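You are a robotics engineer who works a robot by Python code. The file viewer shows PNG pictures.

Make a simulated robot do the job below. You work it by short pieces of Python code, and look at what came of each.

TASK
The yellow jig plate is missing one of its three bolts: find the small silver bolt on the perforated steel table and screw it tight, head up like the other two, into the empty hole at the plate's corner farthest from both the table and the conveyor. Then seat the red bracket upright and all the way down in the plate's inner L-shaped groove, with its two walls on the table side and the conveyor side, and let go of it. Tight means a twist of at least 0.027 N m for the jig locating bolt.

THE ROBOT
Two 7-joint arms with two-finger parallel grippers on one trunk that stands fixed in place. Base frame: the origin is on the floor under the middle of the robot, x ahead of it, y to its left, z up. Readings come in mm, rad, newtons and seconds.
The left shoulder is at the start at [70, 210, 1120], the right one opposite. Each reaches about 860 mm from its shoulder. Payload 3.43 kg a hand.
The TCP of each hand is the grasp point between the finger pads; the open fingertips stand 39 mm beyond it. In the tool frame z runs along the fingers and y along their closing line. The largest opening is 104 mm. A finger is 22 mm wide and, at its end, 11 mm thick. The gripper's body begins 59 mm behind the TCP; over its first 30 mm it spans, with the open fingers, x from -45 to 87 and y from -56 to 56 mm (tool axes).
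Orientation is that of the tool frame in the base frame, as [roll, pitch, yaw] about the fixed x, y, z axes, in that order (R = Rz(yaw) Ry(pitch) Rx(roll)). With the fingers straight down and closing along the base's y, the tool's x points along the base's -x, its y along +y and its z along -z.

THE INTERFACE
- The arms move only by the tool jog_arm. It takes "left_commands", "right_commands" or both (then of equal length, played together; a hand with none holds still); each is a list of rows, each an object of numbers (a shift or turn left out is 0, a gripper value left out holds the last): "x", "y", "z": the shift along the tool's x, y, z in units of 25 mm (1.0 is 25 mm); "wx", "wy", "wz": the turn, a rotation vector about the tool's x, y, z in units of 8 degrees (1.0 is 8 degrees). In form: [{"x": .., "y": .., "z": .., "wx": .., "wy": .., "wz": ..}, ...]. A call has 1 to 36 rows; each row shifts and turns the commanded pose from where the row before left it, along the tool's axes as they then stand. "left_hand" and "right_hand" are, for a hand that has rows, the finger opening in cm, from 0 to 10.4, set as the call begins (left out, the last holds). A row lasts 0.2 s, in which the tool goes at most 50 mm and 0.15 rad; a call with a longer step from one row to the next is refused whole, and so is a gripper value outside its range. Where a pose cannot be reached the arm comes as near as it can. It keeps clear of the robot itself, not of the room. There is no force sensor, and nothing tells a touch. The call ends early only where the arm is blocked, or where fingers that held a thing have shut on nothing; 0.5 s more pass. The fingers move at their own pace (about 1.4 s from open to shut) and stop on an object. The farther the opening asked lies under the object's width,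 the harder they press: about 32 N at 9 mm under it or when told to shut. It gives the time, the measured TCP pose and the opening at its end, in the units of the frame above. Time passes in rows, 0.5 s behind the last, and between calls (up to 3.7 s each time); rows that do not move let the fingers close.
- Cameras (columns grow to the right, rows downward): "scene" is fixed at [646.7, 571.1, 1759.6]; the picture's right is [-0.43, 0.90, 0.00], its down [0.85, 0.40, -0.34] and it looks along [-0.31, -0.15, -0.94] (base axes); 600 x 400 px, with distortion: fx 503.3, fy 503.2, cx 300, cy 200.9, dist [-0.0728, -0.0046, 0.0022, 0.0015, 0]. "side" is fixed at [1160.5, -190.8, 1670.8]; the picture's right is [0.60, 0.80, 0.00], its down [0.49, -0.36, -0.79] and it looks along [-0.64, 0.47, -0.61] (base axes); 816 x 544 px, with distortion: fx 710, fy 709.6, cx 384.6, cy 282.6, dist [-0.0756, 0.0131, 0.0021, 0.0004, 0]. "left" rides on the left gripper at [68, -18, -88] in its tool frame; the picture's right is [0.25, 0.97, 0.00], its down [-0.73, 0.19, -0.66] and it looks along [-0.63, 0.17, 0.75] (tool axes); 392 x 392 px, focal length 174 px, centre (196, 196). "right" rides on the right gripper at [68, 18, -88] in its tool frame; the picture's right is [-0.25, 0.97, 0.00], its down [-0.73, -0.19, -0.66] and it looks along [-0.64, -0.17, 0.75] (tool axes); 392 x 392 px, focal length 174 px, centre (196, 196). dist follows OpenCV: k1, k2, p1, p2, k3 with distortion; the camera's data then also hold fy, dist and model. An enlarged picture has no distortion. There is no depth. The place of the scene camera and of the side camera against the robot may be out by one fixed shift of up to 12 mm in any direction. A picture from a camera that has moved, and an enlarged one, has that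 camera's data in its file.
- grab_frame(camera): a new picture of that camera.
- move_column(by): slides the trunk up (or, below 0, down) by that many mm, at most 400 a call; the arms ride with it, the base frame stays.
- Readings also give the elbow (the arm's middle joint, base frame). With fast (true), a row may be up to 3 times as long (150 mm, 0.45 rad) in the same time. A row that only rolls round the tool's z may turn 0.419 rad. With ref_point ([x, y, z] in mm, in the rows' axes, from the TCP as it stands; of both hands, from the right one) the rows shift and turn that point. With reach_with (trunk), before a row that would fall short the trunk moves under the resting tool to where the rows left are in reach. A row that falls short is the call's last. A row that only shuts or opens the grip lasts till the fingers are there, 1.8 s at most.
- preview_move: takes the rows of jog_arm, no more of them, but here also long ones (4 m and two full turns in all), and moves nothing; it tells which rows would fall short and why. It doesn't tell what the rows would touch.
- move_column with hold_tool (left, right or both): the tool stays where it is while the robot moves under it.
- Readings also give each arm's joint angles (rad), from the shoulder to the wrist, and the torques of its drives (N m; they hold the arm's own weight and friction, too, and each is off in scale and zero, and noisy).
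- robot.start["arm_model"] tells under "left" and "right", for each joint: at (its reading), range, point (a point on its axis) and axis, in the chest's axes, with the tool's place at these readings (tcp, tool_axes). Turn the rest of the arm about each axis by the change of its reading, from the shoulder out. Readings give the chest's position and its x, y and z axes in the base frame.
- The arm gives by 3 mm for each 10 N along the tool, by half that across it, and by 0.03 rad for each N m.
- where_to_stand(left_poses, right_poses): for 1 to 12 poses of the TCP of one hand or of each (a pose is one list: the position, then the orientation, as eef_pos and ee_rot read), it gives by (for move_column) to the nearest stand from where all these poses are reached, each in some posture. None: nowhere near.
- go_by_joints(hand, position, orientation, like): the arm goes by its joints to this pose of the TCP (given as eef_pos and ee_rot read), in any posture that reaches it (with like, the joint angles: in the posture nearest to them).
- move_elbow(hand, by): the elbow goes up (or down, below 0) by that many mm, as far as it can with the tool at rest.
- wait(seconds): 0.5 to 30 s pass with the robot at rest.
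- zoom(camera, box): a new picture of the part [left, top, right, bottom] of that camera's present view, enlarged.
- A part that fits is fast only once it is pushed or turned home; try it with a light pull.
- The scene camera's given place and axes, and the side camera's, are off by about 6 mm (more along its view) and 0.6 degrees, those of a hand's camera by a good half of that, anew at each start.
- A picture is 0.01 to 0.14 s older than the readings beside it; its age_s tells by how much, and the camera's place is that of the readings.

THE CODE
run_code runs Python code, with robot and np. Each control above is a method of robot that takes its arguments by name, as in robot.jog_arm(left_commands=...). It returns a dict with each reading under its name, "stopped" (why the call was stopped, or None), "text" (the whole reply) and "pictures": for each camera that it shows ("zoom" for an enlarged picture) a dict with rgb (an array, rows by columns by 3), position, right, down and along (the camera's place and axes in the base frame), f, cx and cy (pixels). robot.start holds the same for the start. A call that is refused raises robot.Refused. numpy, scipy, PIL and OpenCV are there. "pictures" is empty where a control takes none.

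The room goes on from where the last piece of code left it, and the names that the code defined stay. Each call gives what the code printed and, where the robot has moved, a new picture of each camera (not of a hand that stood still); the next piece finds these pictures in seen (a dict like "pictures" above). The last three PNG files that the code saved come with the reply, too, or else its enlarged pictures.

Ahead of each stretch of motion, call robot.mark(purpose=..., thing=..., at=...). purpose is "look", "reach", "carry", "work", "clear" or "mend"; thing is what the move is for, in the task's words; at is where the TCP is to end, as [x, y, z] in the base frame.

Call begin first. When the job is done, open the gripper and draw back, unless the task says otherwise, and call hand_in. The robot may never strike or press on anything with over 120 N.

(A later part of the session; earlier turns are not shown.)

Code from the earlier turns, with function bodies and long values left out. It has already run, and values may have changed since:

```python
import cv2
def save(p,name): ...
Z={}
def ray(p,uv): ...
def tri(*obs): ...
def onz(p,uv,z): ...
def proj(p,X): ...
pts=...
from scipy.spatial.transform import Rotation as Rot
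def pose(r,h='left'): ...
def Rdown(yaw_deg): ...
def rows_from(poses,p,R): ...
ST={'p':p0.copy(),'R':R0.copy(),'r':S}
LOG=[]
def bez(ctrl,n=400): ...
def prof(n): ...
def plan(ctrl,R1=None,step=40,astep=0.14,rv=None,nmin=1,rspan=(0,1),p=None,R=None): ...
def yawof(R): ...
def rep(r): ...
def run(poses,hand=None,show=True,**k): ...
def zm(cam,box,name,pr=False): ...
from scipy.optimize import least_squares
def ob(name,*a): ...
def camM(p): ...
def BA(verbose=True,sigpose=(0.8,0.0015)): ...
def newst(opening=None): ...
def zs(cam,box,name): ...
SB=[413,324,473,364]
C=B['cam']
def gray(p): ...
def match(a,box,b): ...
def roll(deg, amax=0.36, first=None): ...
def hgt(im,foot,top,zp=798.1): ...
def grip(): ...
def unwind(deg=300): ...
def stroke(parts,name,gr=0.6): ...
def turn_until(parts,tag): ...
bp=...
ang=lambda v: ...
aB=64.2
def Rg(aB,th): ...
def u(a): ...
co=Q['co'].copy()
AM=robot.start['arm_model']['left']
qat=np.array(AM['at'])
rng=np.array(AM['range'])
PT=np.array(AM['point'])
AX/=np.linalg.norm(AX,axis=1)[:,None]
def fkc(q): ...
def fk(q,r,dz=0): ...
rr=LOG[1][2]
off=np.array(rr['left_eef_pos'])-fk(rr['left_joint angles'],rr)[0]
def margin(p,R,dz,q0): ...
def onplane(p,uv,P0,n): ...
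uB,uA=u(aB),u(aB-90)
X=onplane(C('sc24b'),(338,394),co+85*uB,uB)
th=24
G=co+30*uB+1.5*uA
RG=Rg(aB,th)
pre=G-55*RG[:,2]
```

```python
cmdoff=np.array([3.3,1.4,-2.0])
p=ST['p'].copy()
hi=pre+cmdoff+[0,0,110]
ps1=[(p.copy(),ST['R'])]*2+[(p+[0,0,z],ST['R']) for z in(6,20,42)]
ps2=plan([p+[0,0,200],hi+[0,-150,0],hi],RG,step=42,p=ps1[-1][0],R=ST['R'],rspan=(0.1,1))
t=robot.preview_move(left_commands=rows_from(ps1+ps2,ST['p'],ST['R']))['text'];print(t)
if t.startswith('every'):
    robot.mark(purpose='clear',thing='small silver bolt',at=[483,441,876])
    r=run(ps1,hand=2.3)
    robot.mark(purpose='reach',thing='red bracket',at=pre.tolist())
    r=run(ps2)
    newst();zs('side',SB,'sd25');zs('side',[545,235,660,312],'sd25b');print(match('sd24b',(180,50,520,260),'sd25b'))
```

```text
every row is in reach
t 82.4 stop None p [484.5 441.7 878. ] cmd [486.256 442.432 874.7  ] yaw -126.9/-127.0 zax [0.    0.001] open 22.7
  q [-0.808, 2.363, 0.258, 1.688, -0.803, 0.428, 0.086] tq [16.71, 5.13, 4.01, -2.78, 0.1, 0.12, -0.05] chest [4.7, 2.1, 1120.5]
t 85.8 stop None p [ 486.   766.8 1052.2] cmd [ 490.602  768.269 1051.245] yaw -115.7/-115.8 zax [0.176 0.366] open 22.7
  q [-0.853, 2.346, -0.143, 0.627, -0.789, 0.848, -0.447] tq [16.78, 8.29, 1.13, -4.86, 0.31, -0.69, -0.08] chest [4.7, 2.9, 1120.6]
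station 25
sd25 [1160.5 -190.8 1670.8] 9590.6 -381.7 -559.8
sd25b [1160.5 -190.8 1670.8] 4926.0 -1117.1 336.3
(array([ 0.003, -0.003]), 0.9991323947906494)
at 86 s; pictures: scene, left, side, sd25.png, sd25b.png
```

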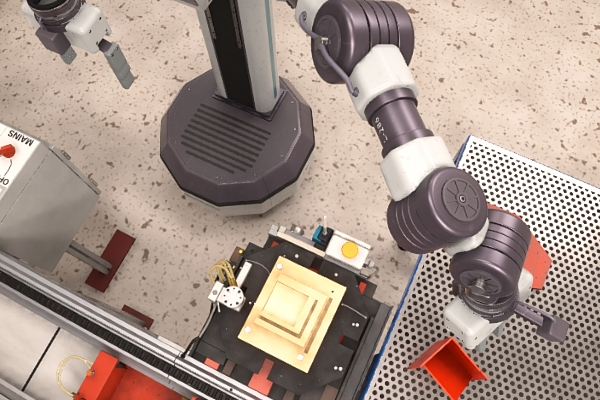

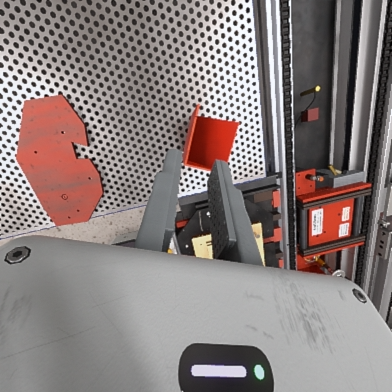

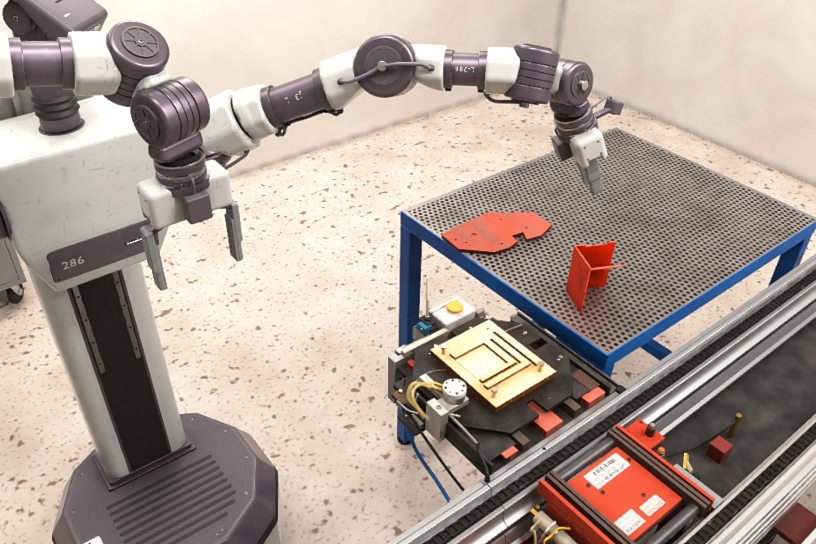

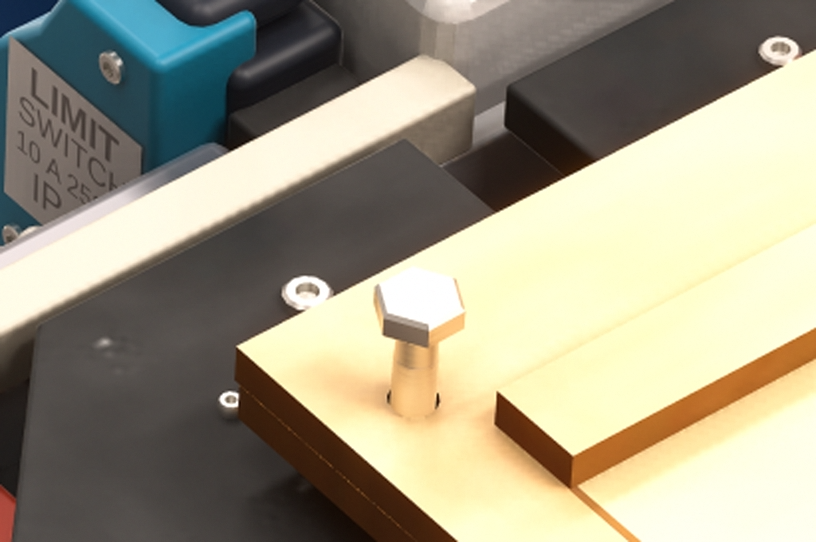

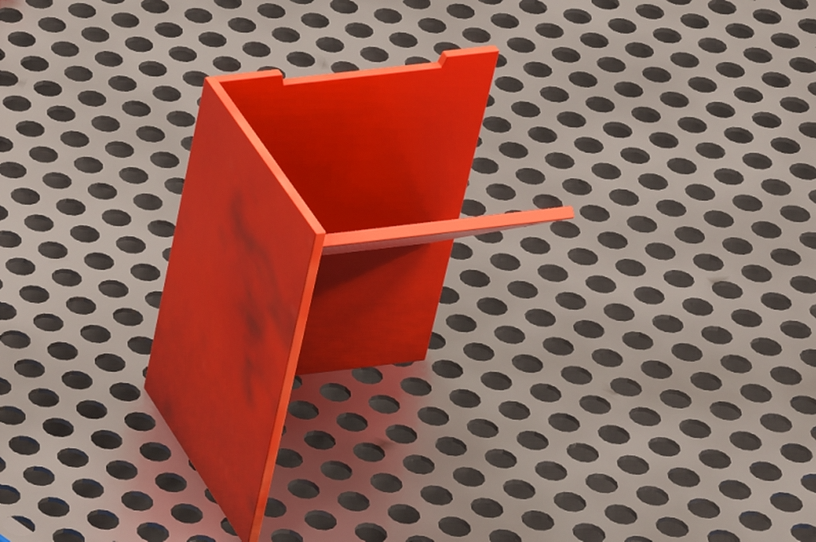

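```python
zs('scene',[250,270,340,330],'sc25g1');zs('scene',[245,300,335,360],'sc25g2');zs('side',[440,330,545,400],'sd25g');zs('side',[420,305,570,420],'sd25p');zs('scene',[225,245,360,380],'sc25p')
zs('left',[170,98,248,176],'l25')
r=robot.move_column(by=-110);ST['p']=ST['p']+[0,0,-110];ST['r']=r;rep(r)
newst()
zs('left',[150,85,290,225],'l26')
zs('side',[540,195,660,315],'sd26')
```

```text
sc25g1 [ 646.7  571.1 1759.6] 3292.6 333.2 -452.5
sc25g2 [ 646.7  571.1 1759.6] 3274.1 366.2 -646.1
sd25g [1160.5 -190.8 1670.8] 5454.6 -424.2 -364.5
sd25p [1160.5 -190.8 1670.8] 3320.9 -111.5 -104.8
sc25p [ 646.7  571.1 1759.6] 1457.4 322.3 -127.9
l25 [ 482.2  797.  1160.3] 872.4 130.7 492.5
t 87.8 stop None p [486.  766.1 942.3] cmd [490.602 768.269 941.245] yaw -115.7/-115.8 zax [0.178 0.365] open 22.7
  q [-0.853, 2.349, -0.154, 0.625, -0.778, 0.857, -0.436] tq [16.34, 8.0, 1.28, -5.21, 0.52, -0.76, -0.01] chest [3.2, 2.9, 1010.1]
station 26
l26 [ 481.6  798.  1050.3] 486.0 128.8 310.8
sd26 [1160.5 -190.8 1670.8] 3164.4 -560.9 396.7
at 88 s; pictures: scene, right, left, side, l25.png, l26.png, sd26.png
```

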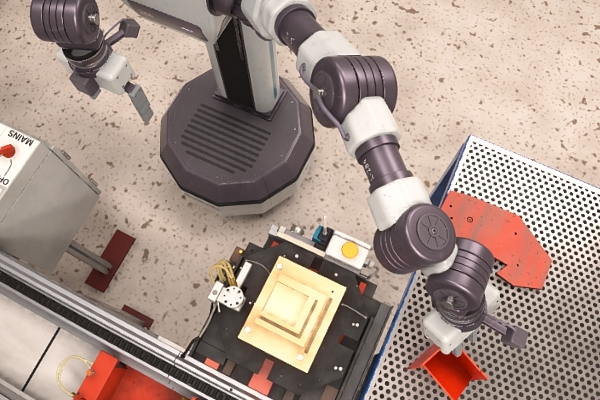

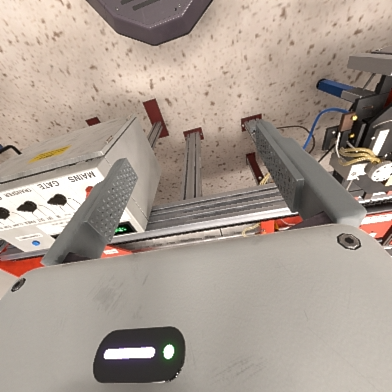

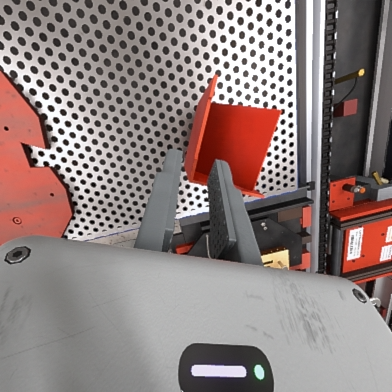

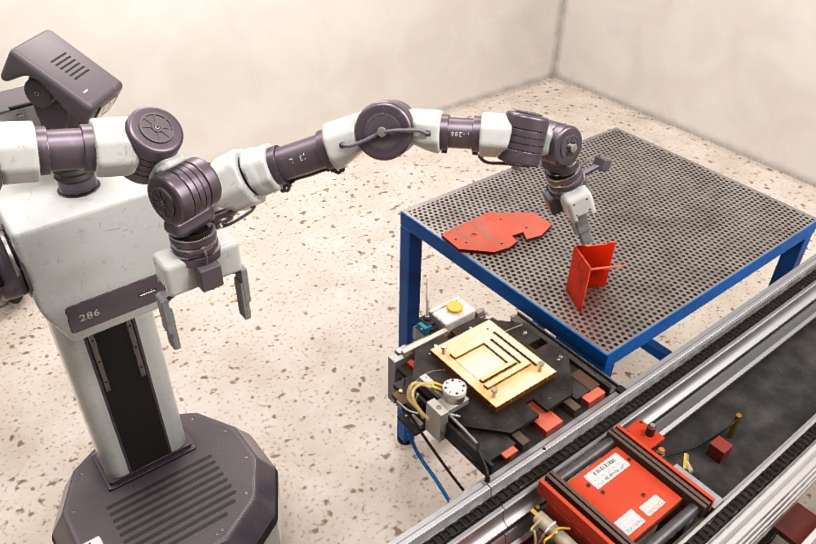

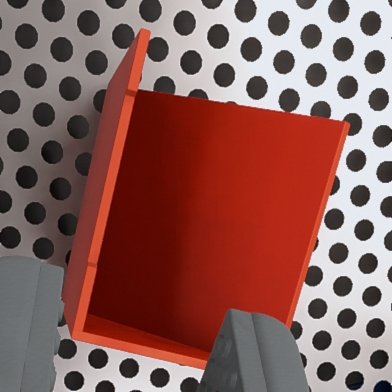

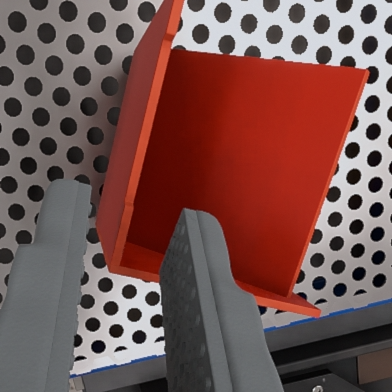

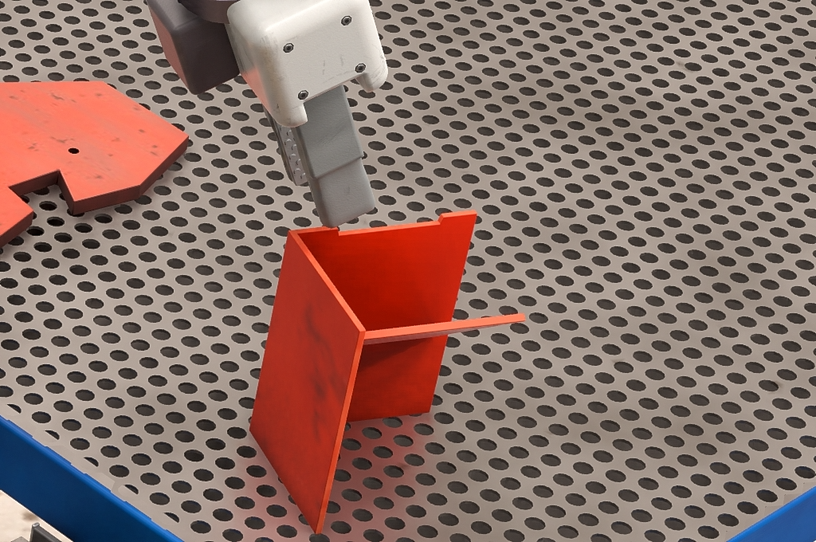

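```python
for k in ('co','ci','Bo','Bi','Ao','Ai','cfo'): ob('b2'+k,*bp[k])
ob('b2co',('l25',(71,341)),('l26',(108,271)));ob('b2ci',('l25',(82,332)),('l26',(120,265)))
ob('b2Bo',('l25',(141,28)));ob('b2Bi',('l25',(151,30.5)))
ob('b2Ao',('l26',(319,318)));ob('b2Ai',('l26',(321,311)))
ob('F+-',('l26',(91,184)),('l25',(63,268)));ob('F++',('l26',(183,208)),('l25',(231,309)))
B=BA();C=B['cam']
for k in ['left','b2co','b2Bo','b2Ao','b2cfo','hole','out_corner',('tip',26)]: print(k,B[k],B['sd'][k])
t,R=B['tool'][26];print(t)
co=B['b2co'].copy();print(ang(B['b2Bo']-co),ang(B['b2Ao']-co)+90,ang(B['b2Bi']-B['b2ci']))
G=co+30*uB+1.5*uA;G[2]=co[2]-9;print(G,G-t)
Gc=ST['p']+G-t
psG=plan([Gc],RG,step=16)
def carry_path(G,T,a0,a1,n=26,lift=45,pull=45):
    out=[];W0=G-200*Rg(a0,th)[:,2];W1=T-200*Rg(a1,th)[:,2]
    inn=-np.array([0.72,0.69,0])*pull
    Bz=bez([W0,W0+[0,0,lift*1.3],W0+[0,0,lift*1.3]+inn*0.3,W1+[0,0,lift]+inn*0.3,W1+[0,0,lift],W1]);L=np.r_[0,np.cumsum(np.linalg.norm(np.diff(Bz,axis=0),axis=1))]
    for s in prof(n):
        W=np.array([np.interp(s*L[-1],L,Bz[:,i]) for i in range(3)])
        x=np.clip((s-0.05)/0.92,0,1);e=0.12
        b=(x*x/(2*e) if x<e else (1-e)-(1-x)**2/(2*e) if x>1-e else x-e/2)/(1-e)
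        R=Rg(a0+(a1-a0)*b,th);out.append((W+200*R[:,2],R))
    return out
T=np.array([583.5,531.5,0])+30*u(-90.5)+1.5*u(-180.5);T[2]=896
psC=carry_path(Gc,T+cmdoff+[0,0,16],aB,-90.5,pull=0)
print(robot.preview_move(left_commands=rows_from([psG[-1]]+psC+[(T+cmdoff+[0,0,-5],psC[-1][1])],ST['p'],ST['R']))['text'])
```

```text
cost 101.09289091277533 n 134
  big ('pocket_tc', 'l_plate', array([-1.245,  0.78 ]), np.float64(2.548039233679509))
left [-0.214 -0.159  0.267 -1.272 -0.539 -5.596] [0.444 0.269 0.939 1.605 1.989 1.524]
b2co [483.121 760.66  901.451] [0.368 0.436 1.127]
b2Bo [520.281 837.144 901.374] [0.45  0.558 1.233]
b2Ao [549.671 728.42  900.998] [0.433 0.444 1.078]
b2cfo [483.472 760.178 794.653] [0.502 0.604 1.388]
hole [483.429 440.191 798.601] [0.425 0.438 1.135]
out_corner [585.768 532.35  804.172] [0.476 0.474 1.154]
('tip', 26) [25.824] [1.323]
[485.958 765.756 942.475]
64.08718116442066 64.15216391337513 64.0914558073193
[497.529 787.017 892.451] [ 11.571  21.261 -50.024]
every row is in reach
at 88 s; pictures: scene, side
```

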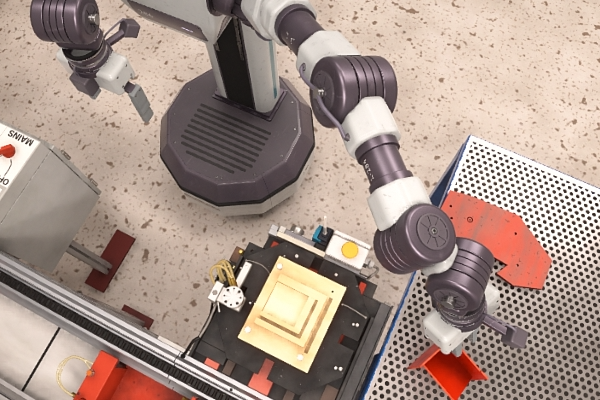

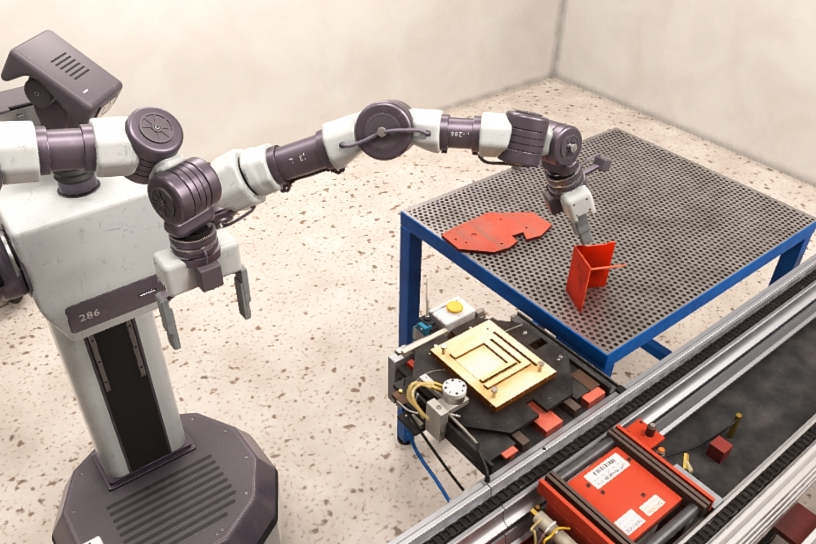

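```python
robot.mark(purpose='reach',thing='red bracket',at=G.tolist())
r=run(psG)
newst()
zs('left',[130,60,290,220],'l27')
zs('side',[540,195,660,315],'sd27')
print(match('sd26',(240,380,450,540),'sd27'))
```

```text
t 89.5 stop None p [496.2 787.2 893.3] cmd [502.173 789.53  891.221] yaw -115.7/-115.8 zax [0.178 0.365] open 22.7
  q [-1.037, 2.307, -0.161, 0.52, -0.565, 0.902, -0.281] tq [17.53, 6.15, 0.24, -5.11, 0.16, -0.78, -0.06] chest [3.1, 2.6, 1009.7]
station 27
l27 [ 491.   818.8 1000.2] 425.3 161.7 333.2
sd27 [1160.5 -190.8 1670.8] 3164.4 -560.9 396.7
(array([0.001, 0.002]), 0.9989699125289917)
at 90 s; pictures: scene, left, side, l27.png, sd27.png
```

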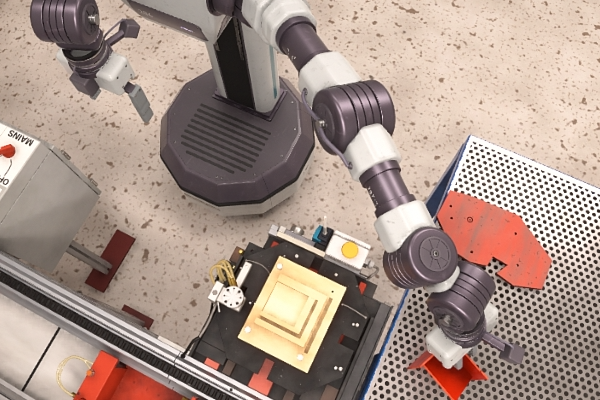

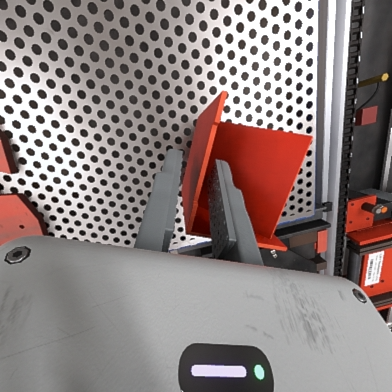

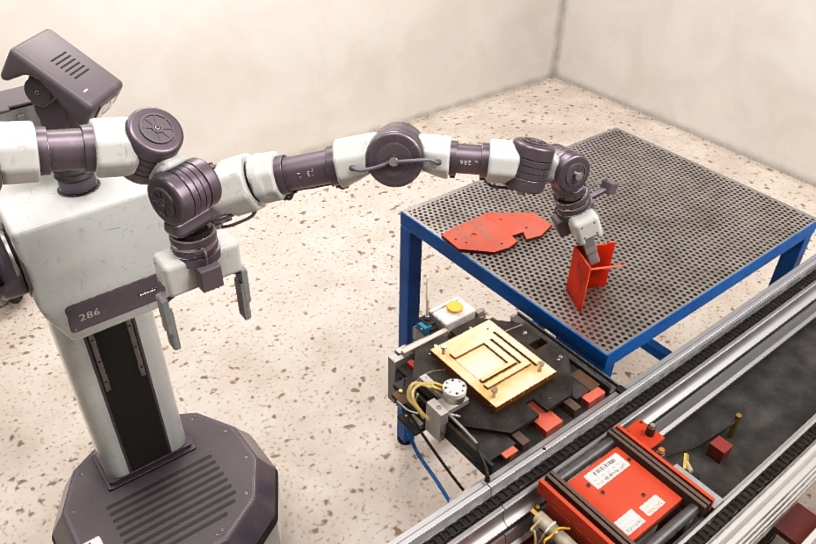

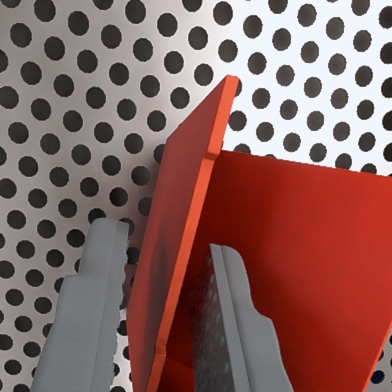

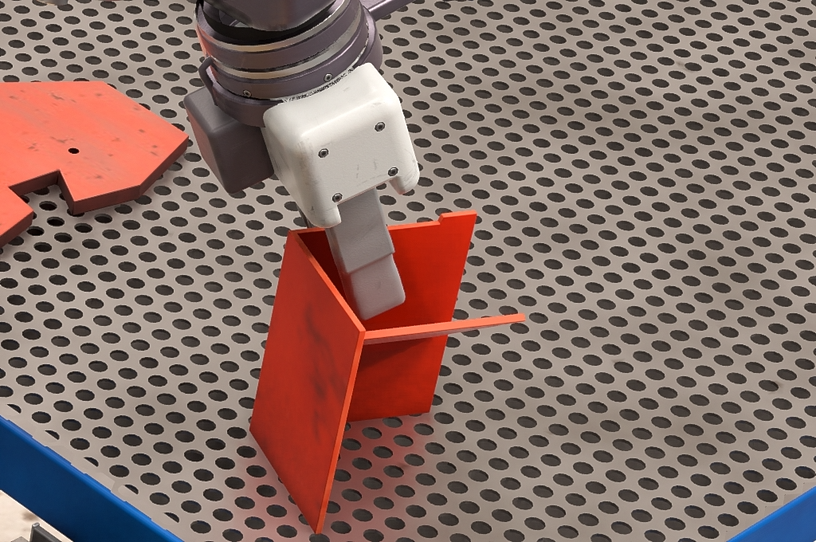

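```python
ob('b2Bo',('l27',(227,74)));ob('b2Bi',('l27',(239,78)))
B=BA();C=B['cam'];t,R=B['tool'][27]
ym=(R.T@((B['b2Bo']+B['b2Bi']+B['b2co']+B['b2ci'])/4-t))[1];print('wall y in tool',ym)
r=run([(ST['p']+ST['R'][:,1]*np.clip(ym,-1.5,1.5),ST['R'])]+[(ST['p']+ST['R'][:,1]*np.clip(ym,-1.5,1.5),ST['R'])]*2,hand=0.0)
newst()
zs('left',[130,60,290,220],'l28')
zs('side',[540,195,660,315],'sd28')
print(match('sd26',(240,380,450,540),'sd28'),match('sd26',(430,200,540,330),'sd28'))
# groove now
GR={}
for k,v in pts.items():
    o=[]
    for im,uv in v:
        new={'sc_g1':'sc25g1','sc_g2':'sc25g2','sd_g':'sd25g'}[im]
        uu,vv=int(uv[0]),int(uv[1]);w=14
        ex=proj(C(new),B[k])
        sub=dict(rgb=np.asarray(Z[new]['rgb'])[max(0,int(ex[1])-30):int(ex[1])+30,max(0,int(ex[0])-30):int(ex[0])+30])
        d,s=match(im,(uu-w,vv-w,uu+w,vv+w),sub)
        o.append((C(new),np.array(uv)+d+[max(0,int(ex[0])-30),max(0,int(ex[1])-30)]))
    GR[k],e=tri(*o);print(k,GR[k],GR[k]-B[k],round(e[0],2))
```

```text
cost 103.81864426729854 n 136
  big ('pocket_tc', 'l_plate', array([-1.248,  0.782]), np.float64(2.553957982274496))
wall y in tool 1.131041479070923
t 90.9 stop None p [496.8 785.4 893.2] cmd [503.191 789.038 891.221] yaw -115.7/-115.8 zax [0.175 0.364] open 2.5
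  q [-1.038, 2.309, -0.161, 0.52, -0.565, 0.906, -0.281] tq [17.6, 6.53, 0.02, -5.59, 0.25, -0.76, -0.07] chest [3.2, 2.7, 1009.7]
station 28
l28 [ 492.6  818.  1000.2] 425.3 161.7 333.2
sd28 [1160.5 -190.8 1670.8] 3164.4 -560.9 396.7
(array([-0.083, -0.004]), 0.9936445951461792) (array([-0.05 , -0.007]), 0.9957209825515747)
rib0_a [492.288 446.819 804.076] [-0.978  0.843  0.048] 0.08
rib0_b [507.514 446.522 803.804] [-1.001  0.757 -0.016] 0.1
pocket_c [508.46  514.155 804.255] [-0.364  0.751  0.005] 0.01
gr_end_in [508.692 527.349 804.754] [-0.215  0.724  0.011] 0.02
gr_end_out [508.324 533.242 804.145] [-0.385  0.835 -0.212] 0.0
in_corner [579.082 526.684 803.859] [-0.28   0.121  0.029] 0.13
out_corner [585.628 532.491 804.223] [-0.128  0.094  0.047] 0.06
in_open [578.389 446.075 804.003] [-0.987  0.319 -0.161] 0.38
in_open2 [570.536 446.044 803.807] [-1.074  0.231 -0.001] 0.02
out_open [584.914 442.637 804.1  ] [-1.003  0.01   0.009] 0.03
out_open2 [595.349 442.747 804.287] [-0.99  -0.113  0.144] 0.13
rib_outer_corner [596.408 544.268 803.761] [-0.117 -0.008 -0.045] 0.05
pocket_tc [571.402 513.442 804.261] [-0.145  0.011  0.325] 0.15
at 91 s; pictures: scene, left, side, l28.png, sd28.png
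```

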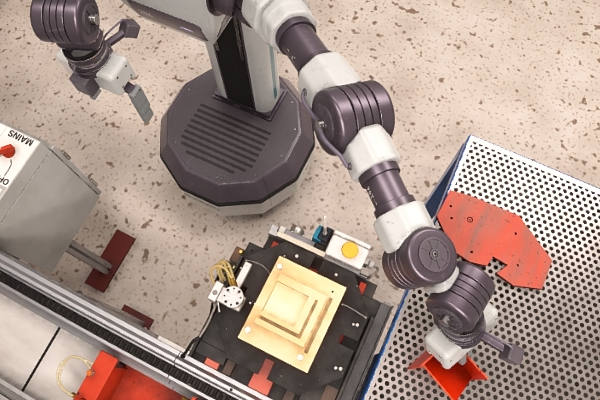

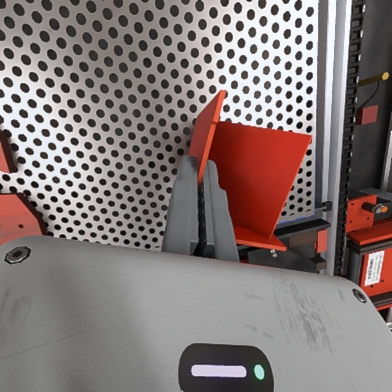

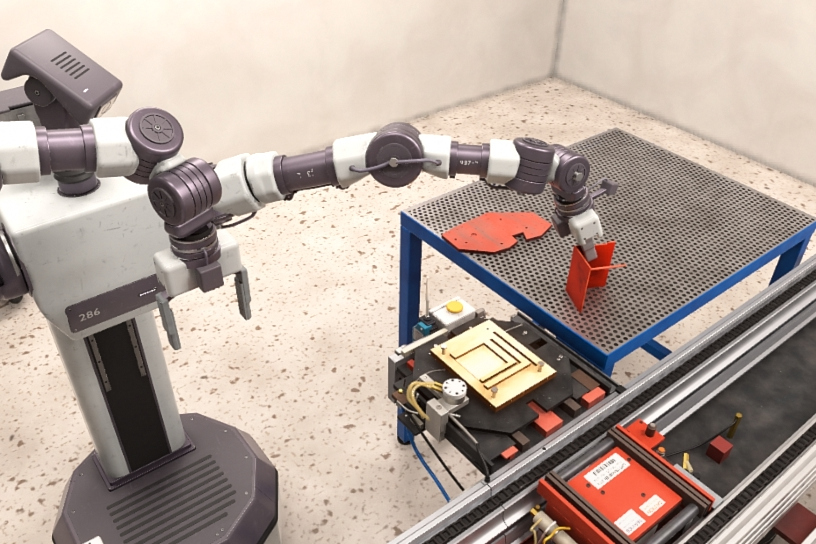

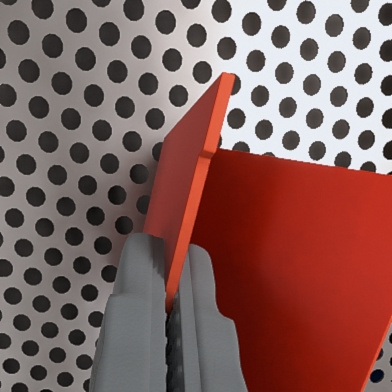

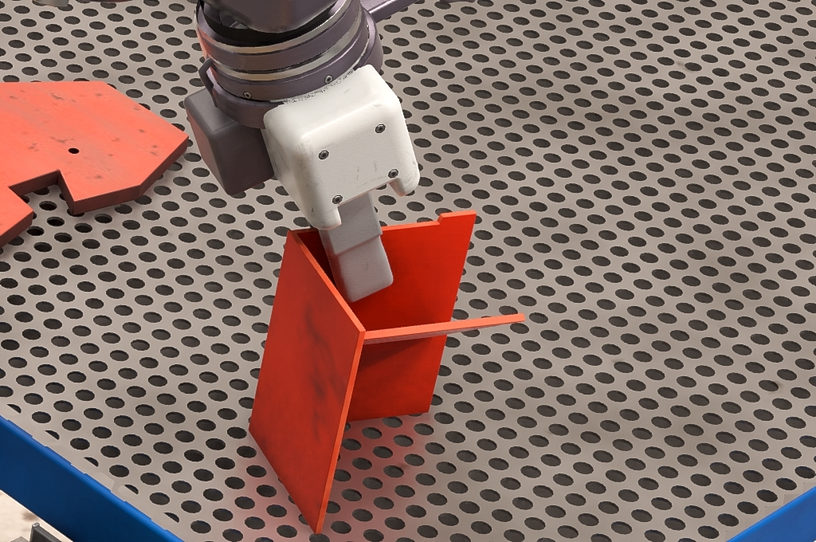

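```python
aT=-90.5
cot=np.array([583.85,531.1,0])
T=cot+29.5*u(aT)+1.5*u(aT-90);T[2]=896.8
hov=T+[0,0,14]
def carry_path(G,T,a0,a1,n=28):
    out=[];W0=G-200*Rg(a0,th)[:,2];W1=T-200*Rg(a1,th)[:,2]
    Bz=bez([W0,W0+[0,0,60],W0+[-10,-10,65],W1+[-10,-10,50],W1+[0,0,50],W1+[0,0,30],W1]);L=np.r_[0,np.cumsum(np.linalg.norm(np.diff(Bz,axis=0),axis=1))]
    for s in prof(n):
        W=np.array([np.interp(s*L[-1],L,Bz[:,i]) for i in range(3)])
        x=np.clip((s-0.05)/0.86,0,1);e=0.1
        b=(x*x/(2*e) if x<e else (1-e)-(1-x)**2/(2*e) if x>1-e else x-e/2)/(1-e)
        R=Rg(a0+(a1-a0)*b,th);out.append((W+200*R[:,2],R))
    return out
psC=carry_path(ST['p'],hov+[4.5,2,-2],aB,aT+0.1,n=27)
rows=rows_from(psC,ST['p'],ST['R'])
print(max(np.radians(8)*np.linalg.norm([w['wx'],w['wy'],w['wz']]) for w in rows))
for p,R in psC[::2]: print((p-[5,2,-2]).round(0),'foot z %.0f'%(p[2]+2-98.5),'B dir %.0f'%ang(R[:,2]))
t=robot.preview_move(left_commands=rows)['text'];print(t)
if t.startswith('every'):
    robot.mark(purpose='carry',thing='red bracket',at=hov.tolist())
    r=run(psC)
    newst()
    zs('left',[130,60,290,220],'l29')
    zs('side',[425,290,575,410],'sd29w')
    zs('side',[462,340,542,394],'sd29')
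```

```text
0.1394459443712273
[498. 787. 897.] foot z 798 B dir 64
[500. 785. 913.] foot z 814 B dir 63
[517. 769. 931.] foot z 832 B dir 51
[541. 739. 942.] foot z 844 B dir 35
[563. 704. 949.] foot z 850 B dir 19
[579. 667. 952.] foot z 854 B dir 3
[590. 630. 954.] foot z 856 B dir -13
[595. 595. 956.] foot z 857 B dir -29
[596. 562. 956.] foot z 857 B dir -45
[592. 535. 955.] foot z 856 B dir -61
[585. 514. 951.] foot z 852 B dir -77
[580. 503. 940.] foot z 841 B dir -89
[582. 502. 921.] foot z 822 B dir -90
[582. 502. 911.] foot z 812 B dir -90
every row is in reach
t 96.5 stop None p [583.4 499.8 910.8] cmd [586.593 503.614 908.8  ] yaw 89.7/89.6 zax [-0.001 -0.41 ] open 2.5
  q [-1.094, 2.414, 0.07, 0.572, 0.552, 1.628, -1.62] tq [21.54, 4.98, 2.04, -4.63, 0.67, 0.0, 0.04] chest [3.6, 2.3, 1009.6]
station 29
l29 [ 599.9  474.9 1019.3] 425.3 161.7 333.2
sd29w [1160.5 -190.8 1670.8] 3182.9 -112.2 -32.9
sd29 [1160.5 -190.8 1670.8] 7072.4 -765.4 -572.7
at 97 s; pictures: scene, left, side, l29.png, sd29w.png, sd29.png
```

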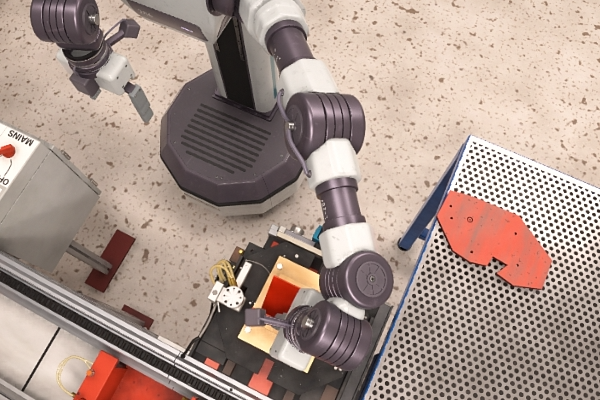

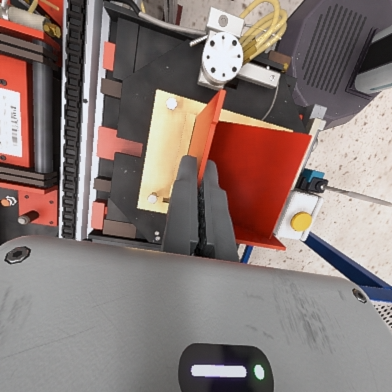

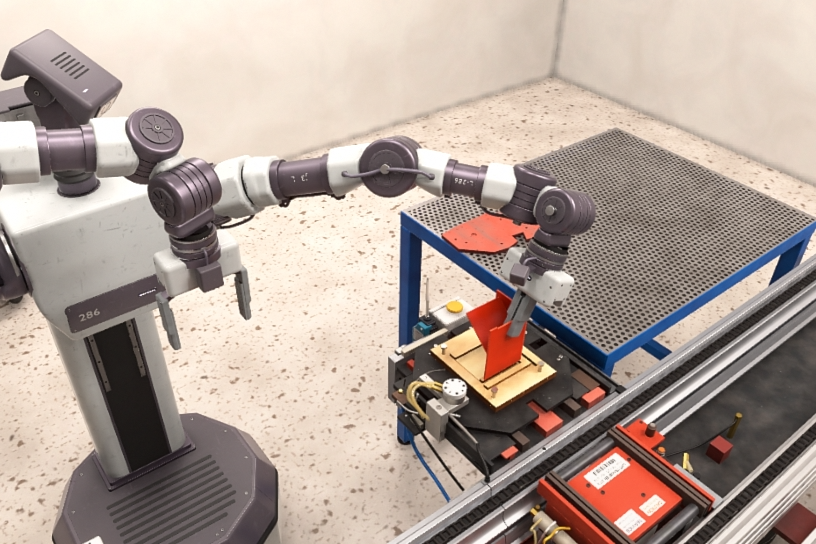

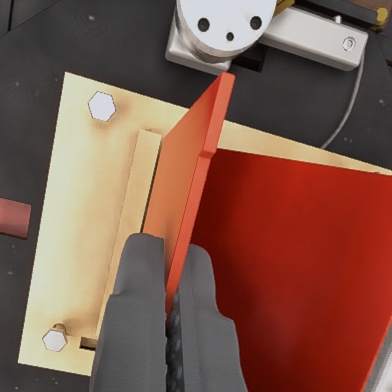

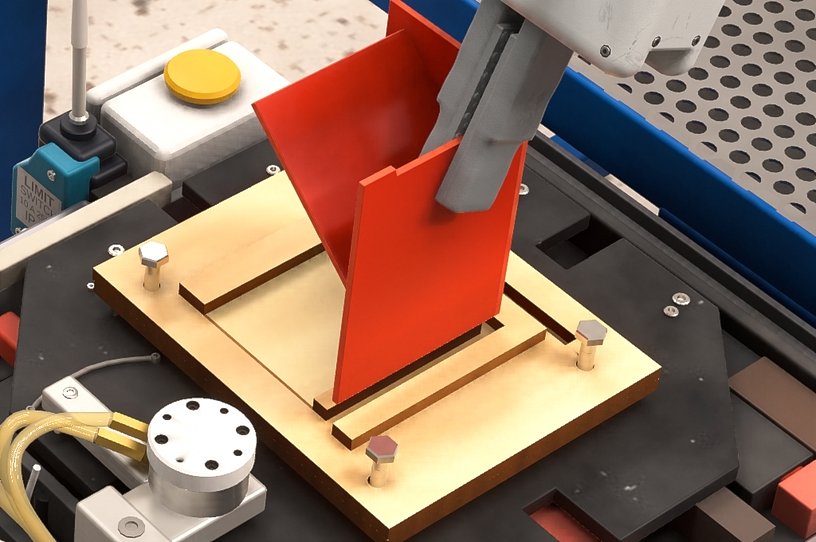

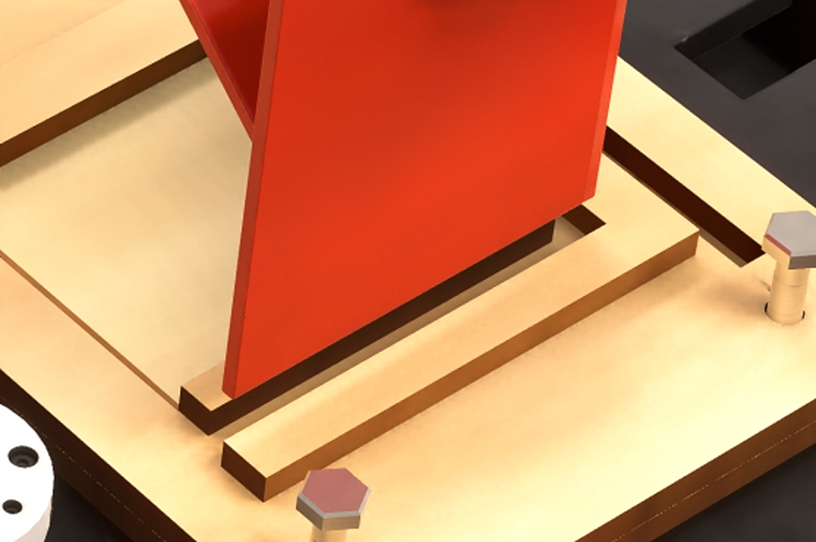

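```python
zs('left',[150,82,230,162],'l29a')
zs('left',[235,205,300,270],'l29b')
zs('side',[455,280,545,340],'sd29t')
```

```text
l29a [ 599.9  474.9 1019.3] 850.6 225.4 558.6
l29b [ 599.9  474.9 1019.3] 1046.8 -235.2 -54.3
sd29t [1160.5 -190.8 1670.8] 6389.0 -633.4 23.7
at 97 s; pictures: l29a.png, l29b.png, sd29t.png
```

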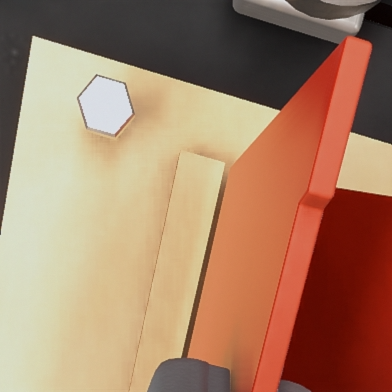

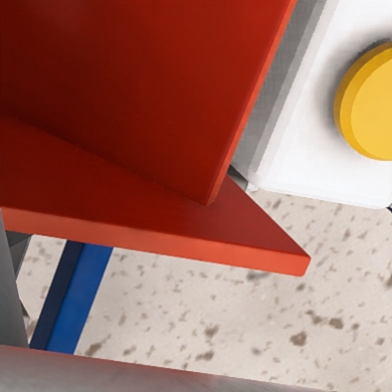

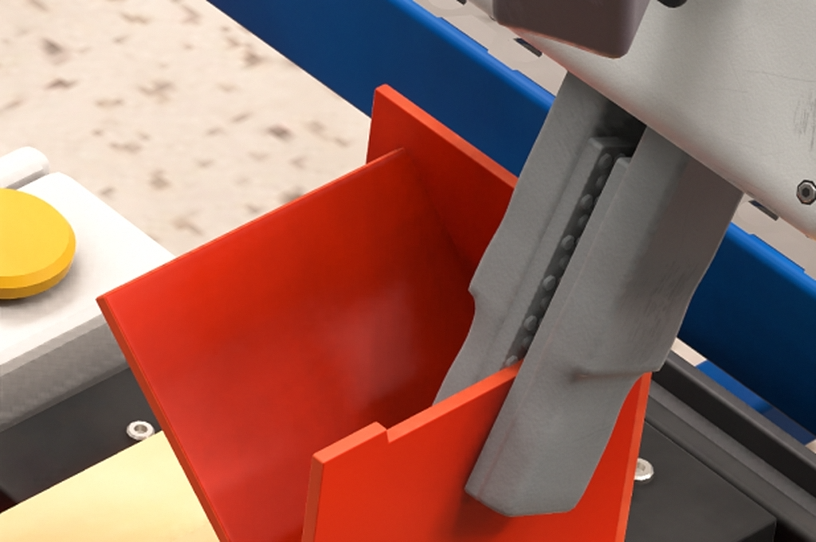

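```python
ob('n_out_open',('l29a',(224.5,163)),('sd29',(222,440)))
ob('n_out_open2',('l29a',(180.5,151)),('sd29',(266,476)))
ob('n_c_c',('l29a',(33,36)),('sd29w',(389,527)))
ob('n_c_tc',('l29',(18.5,362)),('sd29w',(661,365)))
ob('n_boltA',('l29a',(106,104.5)),('sd29',(334,490)))
ob('n_boltB',('l29',(54,341)),('sd29w',(592,329)))
for k in('out_open','out_open2'): ob('n_'+k,('sc25g2',proj(C('sc25g2'),GR[k])))
B=BA();C=B['cam']
for k in ('n_out_open','n_out_open2','n_c_c','n_c_tc','n_boltA','n_boltB','out_corner'): print(k,B[k])
print(B['tool'][29][0])
Hh=106.7
M={'co':(0,0,Hh),'Bo':(0,85,Hh),'Bi':(3,85,Hh),'Ao':(74,0,Hh),'Ai':(74,3,Hh),'fco':(0,0,0),'fBo':(0,85,0),'fBi':(3,85,0),'fAo':(74,0,0)}
def fitbr(obs,z0=812):
    Rb=Rot.from_euler('z',179.5,degrees=True).as_matrix()
    def W(x,k): return x[:3]+Rot.from_rotvec(x[3:6]).as_matrix()@Rb@np.array(M[k],float)
    def f(x):
        o=[]
        for k,im,uv in obs:
            c=C(im);X=W(x,k);o.extend((proj(c,X)-uv)*((X-c['position'])@c['along'])/c['f'])
        return np.array(o)
    s=least_squares(f,[584,531,z0,0,0,0],x_scale=[1,1,1,.01,.01,.01]);print('res',s.fun.round(2));print('rot deg',np.degrees(s.x[3:]))
    for k in('fco','fBo','fAo'): print(k,W(s.x,k))
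    return s.x
xb=fitbr([('fco','sd29',(595,196)),('fBo','sd29',(234.5,399)),('fBi','sd29',(222,390)),('Bo','sd29t',(324,464)),('Bi','sd29t',(312,454)),('Ao','sd29t',(387,83)),('Ai','sd29t',(374,90)),
 ('Bo','l29a',(346,36)),('Bi','l29a',(372,42)),('fBo','l29a',(227,173)),('Ao','l29b',(304,277)),('Ai','l29b',(312,257))])
zr=(B['n_out_open'][2]+B['out_corner'][2])/2
for k,uv in dict(out_corner=(606,224),in_corner=(554,218),out_open=(222,440),in_open=(209,411)).items(): print(k,onz(C('sd29'),uv,zr),GR[k])
```

```text
cost 109.78661699402745 n 150
  big ('pocket_tc', 'l_plate', array([-1.261,  0.784]), np.float64(2.574773256529649))
n_out_open [584.916 442.509 804.776]
n_out_open2 [595.42  442.629 804.827]
n_c_c [632.323 427.115 799.449]
n_c_tc [633.518 569.073 799.255]
n_boltA [612.977 439.795 817.836]
n_boltB [615.601 546.839 817.312]
out_corner [585.797 532.289 804.389]
[582.783 500.618 911.013]
res [ 0.44 -0.92  0.1  -0.45  0.16 -0.66 -0.31  0.15 -0.25  0.32 -0.5   0.16 -0.23 -0.08 -0.3   0.17 -0.19  0.45  0.33 -1.   -0.65 -0.08 -0.46 -0.25]
rot deg [-0.279 -0.248  0.234]
fco [584.905 529.731 813.097]
fBo [584.51  444.733 813.508]
fAo [510.907 530.074 812.775]
out_corner [585.962 532.161 804.583] [585.628 532.491 804.223]
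in_corner [579.488 525.946 804.583] [579.082 526.684 803.859]
out_open [584.691 442.627 804.583] [584.914 442.637 804.1  ]
in_open [578.352 445.513 804.583] [578.389 446.075 804.003]
at 97 s; pictures: none, as the robot has not moved
```

```python
for n,o in dict(fBo=[('sd29',(234.5,399)),('l29a',(227,173))],Bo=[('sd29t',(324,464)),('l29a',(346,36))],Bi=[('sd29t',(312,454)),('l29a',(372,42))],Ao=[('sd29t',(387,83)),('l29b',(304,277))],Ai=[('sd29t',(374,90)),('l29b',(312,257))]).items():
    print(n,tri(*[(C(a),b) for a,b in o]))
for z in (811.5,812.5,813.5): print(z,'fco',onz(C('sd29'),(595,196),z),'fBo',onz(C('sd29'),(234.5,399),z),onz(C('l29a'),(227,173),z),'edge',onz(C('l29a'),(187,357),z))
print('rib edge',onz(C('l29a'),(181.5,357),804.6))
# by rigid hold from the grasp
t28,R28=B['tool'][28];t29,R29=B['tool'][29]
for k in('b2co','b2Bo','b2Ao','b2cfo'): print(k,t29+R29@R28.T@(B[k]-t28))
```

```text
fBo (array([584.28 , 445.359, 812.199]), [0.28372941734587315, 0.28372941734582435])
Bo (array([584.099, 445.287, 920.604]), [0.26176710762133615, 0.26176710762135175])
Bi (array([581.265, 445.153, 920.953]), [0.1632013901712966, 0.16320139017131174])
Ao (array([512.248, 529.122, 921.839]), [0.28203785401859, 0.2820378540187633])
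Ai (array([510.827, 527.313, 920.137]), [0.30713774263233073, 0.30713774263236954])
811.5 fco [584.503 529.816 811.5  ] fBo [583.544 445.754 811.5  ] [584.461 445.424 811.5  ] edge [584.361 486.893 811.5  ]
812.5 fco [585.183 528.97  812.5  ] fBo [584.225 445.006 812.5  ] [584.538 445.566 812.5  ] edge [584.438 486.835 812.5  ]
813.5 fco [585.864 528.124 813.5  ] fBo [584.907 444.259 813.5  ] [584.615 445.707 813.5  ] edge [584.516 486.777 813.5  ]
rib edge [585.148 487.602 804.6  ]
b2co [584.463 529.359 919.724]
b2Bo [583.835 444.313 920.192]
b2Ao [510.502 529.842 919.164]
b2cfo [584.043 528.94  812.961]
at 97 s; pictures: none, as the robot has not moved
```

```python
robot.mark(purpose='carry',thing='red bracket',at=[582.1,501.8,900])
p=ST['p'];d=np.array([-0.75,1.25,0]);Rn=Rot.from_euler('z',-0.3,degrees=True).as_matrix()@ST['R']
r=run([(p+d*k+[0,0,z],Rn) for k,z in((.7,-2),(1,-5),(1,-7.5),(1,-9.5),(1,-11))])
newst()
zs('left',[150,82,230,162],'l30a')
zs('side',[462,340,542,394],'sd30')
zs('side',[455,280,545,340],'sd30t')
print(match('sd29t',(295,400,420,500),'sd30t'),match('sd29t',(355,70,420,130),'sd30t'),proj(C('sd29t'),[583.5,446.5,909.6])-proj(C('sd29t'),[584.1,445.3,920.6]),match('l29a',(320,25,385,100),'l30a'))
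```

```text
t 97.8 stop None p [584.4 500.8 900. ] cmd [585.843 504.864 897.8  ] yaw 89.7/89.3 zax [-0.001 -0.41 ] open 2.5
  q [-1.108, 2.41, 0.065, 0.579, 0.559, 1.607, -1.621] tq [21.43, 4.61, 2.24, -4.43, 0.67, -0.06, 0.01] chest [3.6, 2.3, 1009.6]
station 30
l30a [ 601.9  474.2 1007.9] 850.6 225.4 558.6
sd30 [1160.5 -190.8 1670.8] 7072.4 -765.4 -572.7
sd30t [1160.5 -190.8 1670.8] 6389.0 -633.4 23.7
(array([-2.766, 40.244]), 0.992007315158844) (array([3.196, 1.847]), 0.7367501854896545) [-2.943 42.296] (array([ 0.967, -2.867]), 0.8380142450332642)
at 98 s; pictures: scene, left, side, l30a.png, sd30.png, sd30t.png
```

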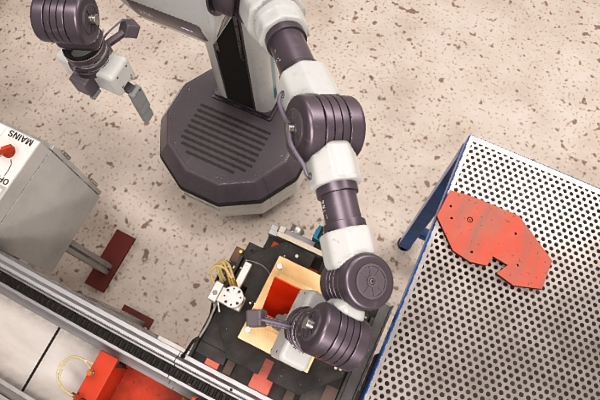

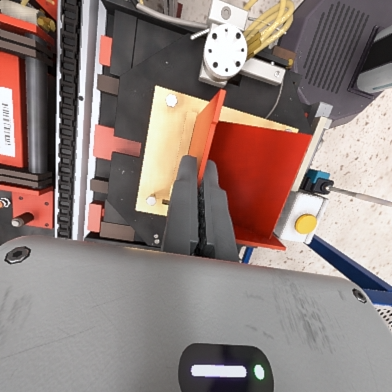

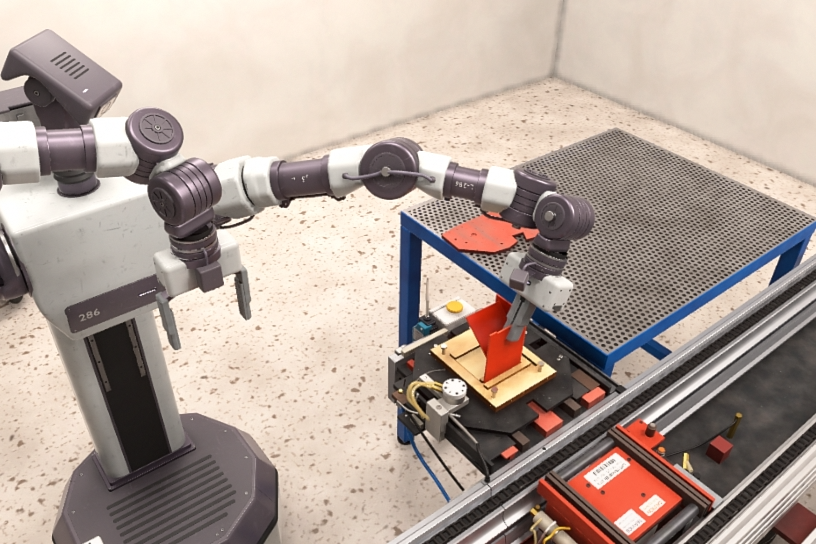

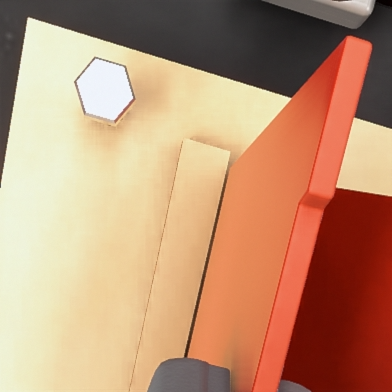

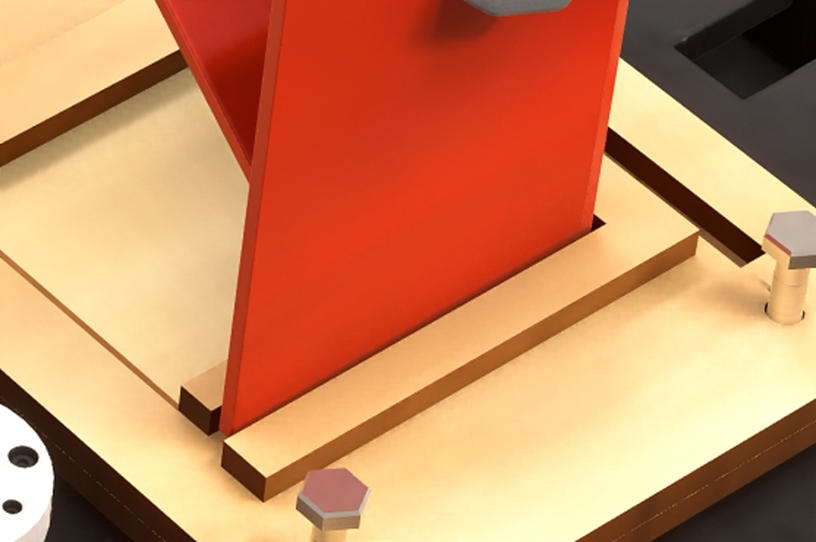

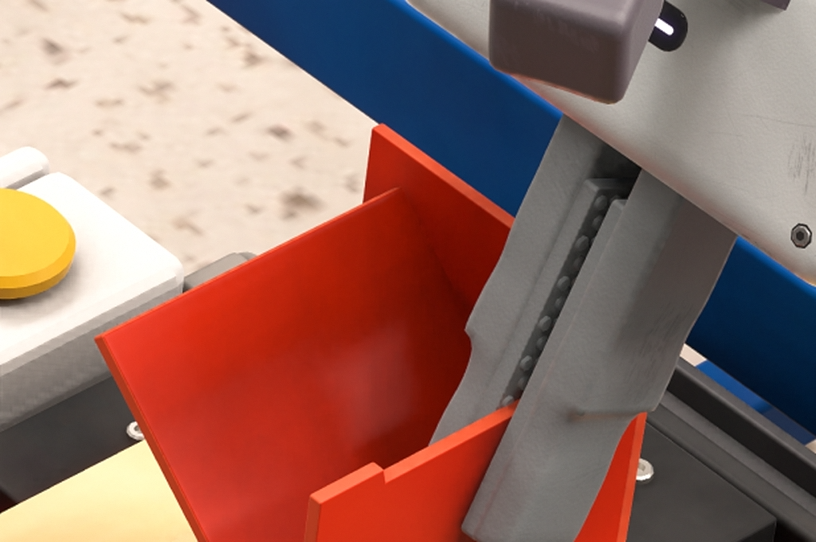

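```python
robot.mark(purpose='work',thing='red bracket',at=[582.5,501.5,896.8])
p=ST['p'];d=np.array([-0.3,0.2,0])
r=run([(p+d+[0,0,z],ST['R']) for z in(-2,-4,-5.5,-6.5)])
newst()
zs('left',[150,82,230,162],'l31a')
zs('side',[462,340,542,394],'sd31')
zs('side',[455,280,545,340],'sd31t')
print(match('sd30t',(295,440,420,520),'sd31t'),match('sd30t',(355,110,420,170),'sd31t'),match('sd30t',(85,320,140,370),'sd31t'),match('sd30t',(480,20,660,110),'sd31t'))
```

```text
t 98.7 stop None p [581.7 501.8 897.6] cmd [585.543 505.064 891.3  ] yaw 89.7/89.3 zax [-0.001 -0.408] open 2.5
  q [-1.115, 2.409, 0.063, 0.579, 0.562, 1.602, -1.625] tq [17.06, 3.2, 1.2, -4.1, 0.26, 0.08, -0.07] chest [3.1, 1.8, 1010.6]
station 31
l31a [ 599.5  473.8 1005.8] 850.6 225.4 558.6
sd31 [1160.5 -190.8 1670.8] 7072.4 -765.4 -572.7
sd31t [1160.5 -190.8 1670.8] 6389.0 -633.4 23.7
(array([-4.574, 11.321]), 0.9929118752479553) (array([-3.078,  0.381]), 0.8687631487846375) (array([-12.088,  -5.031]), 0.908735454082489) (array([-6.642, 12.691]), 0.9716386795043945)
at 99 s; pictures: scene, left, side, l31a.png, sd31.png, sd31t.png
```

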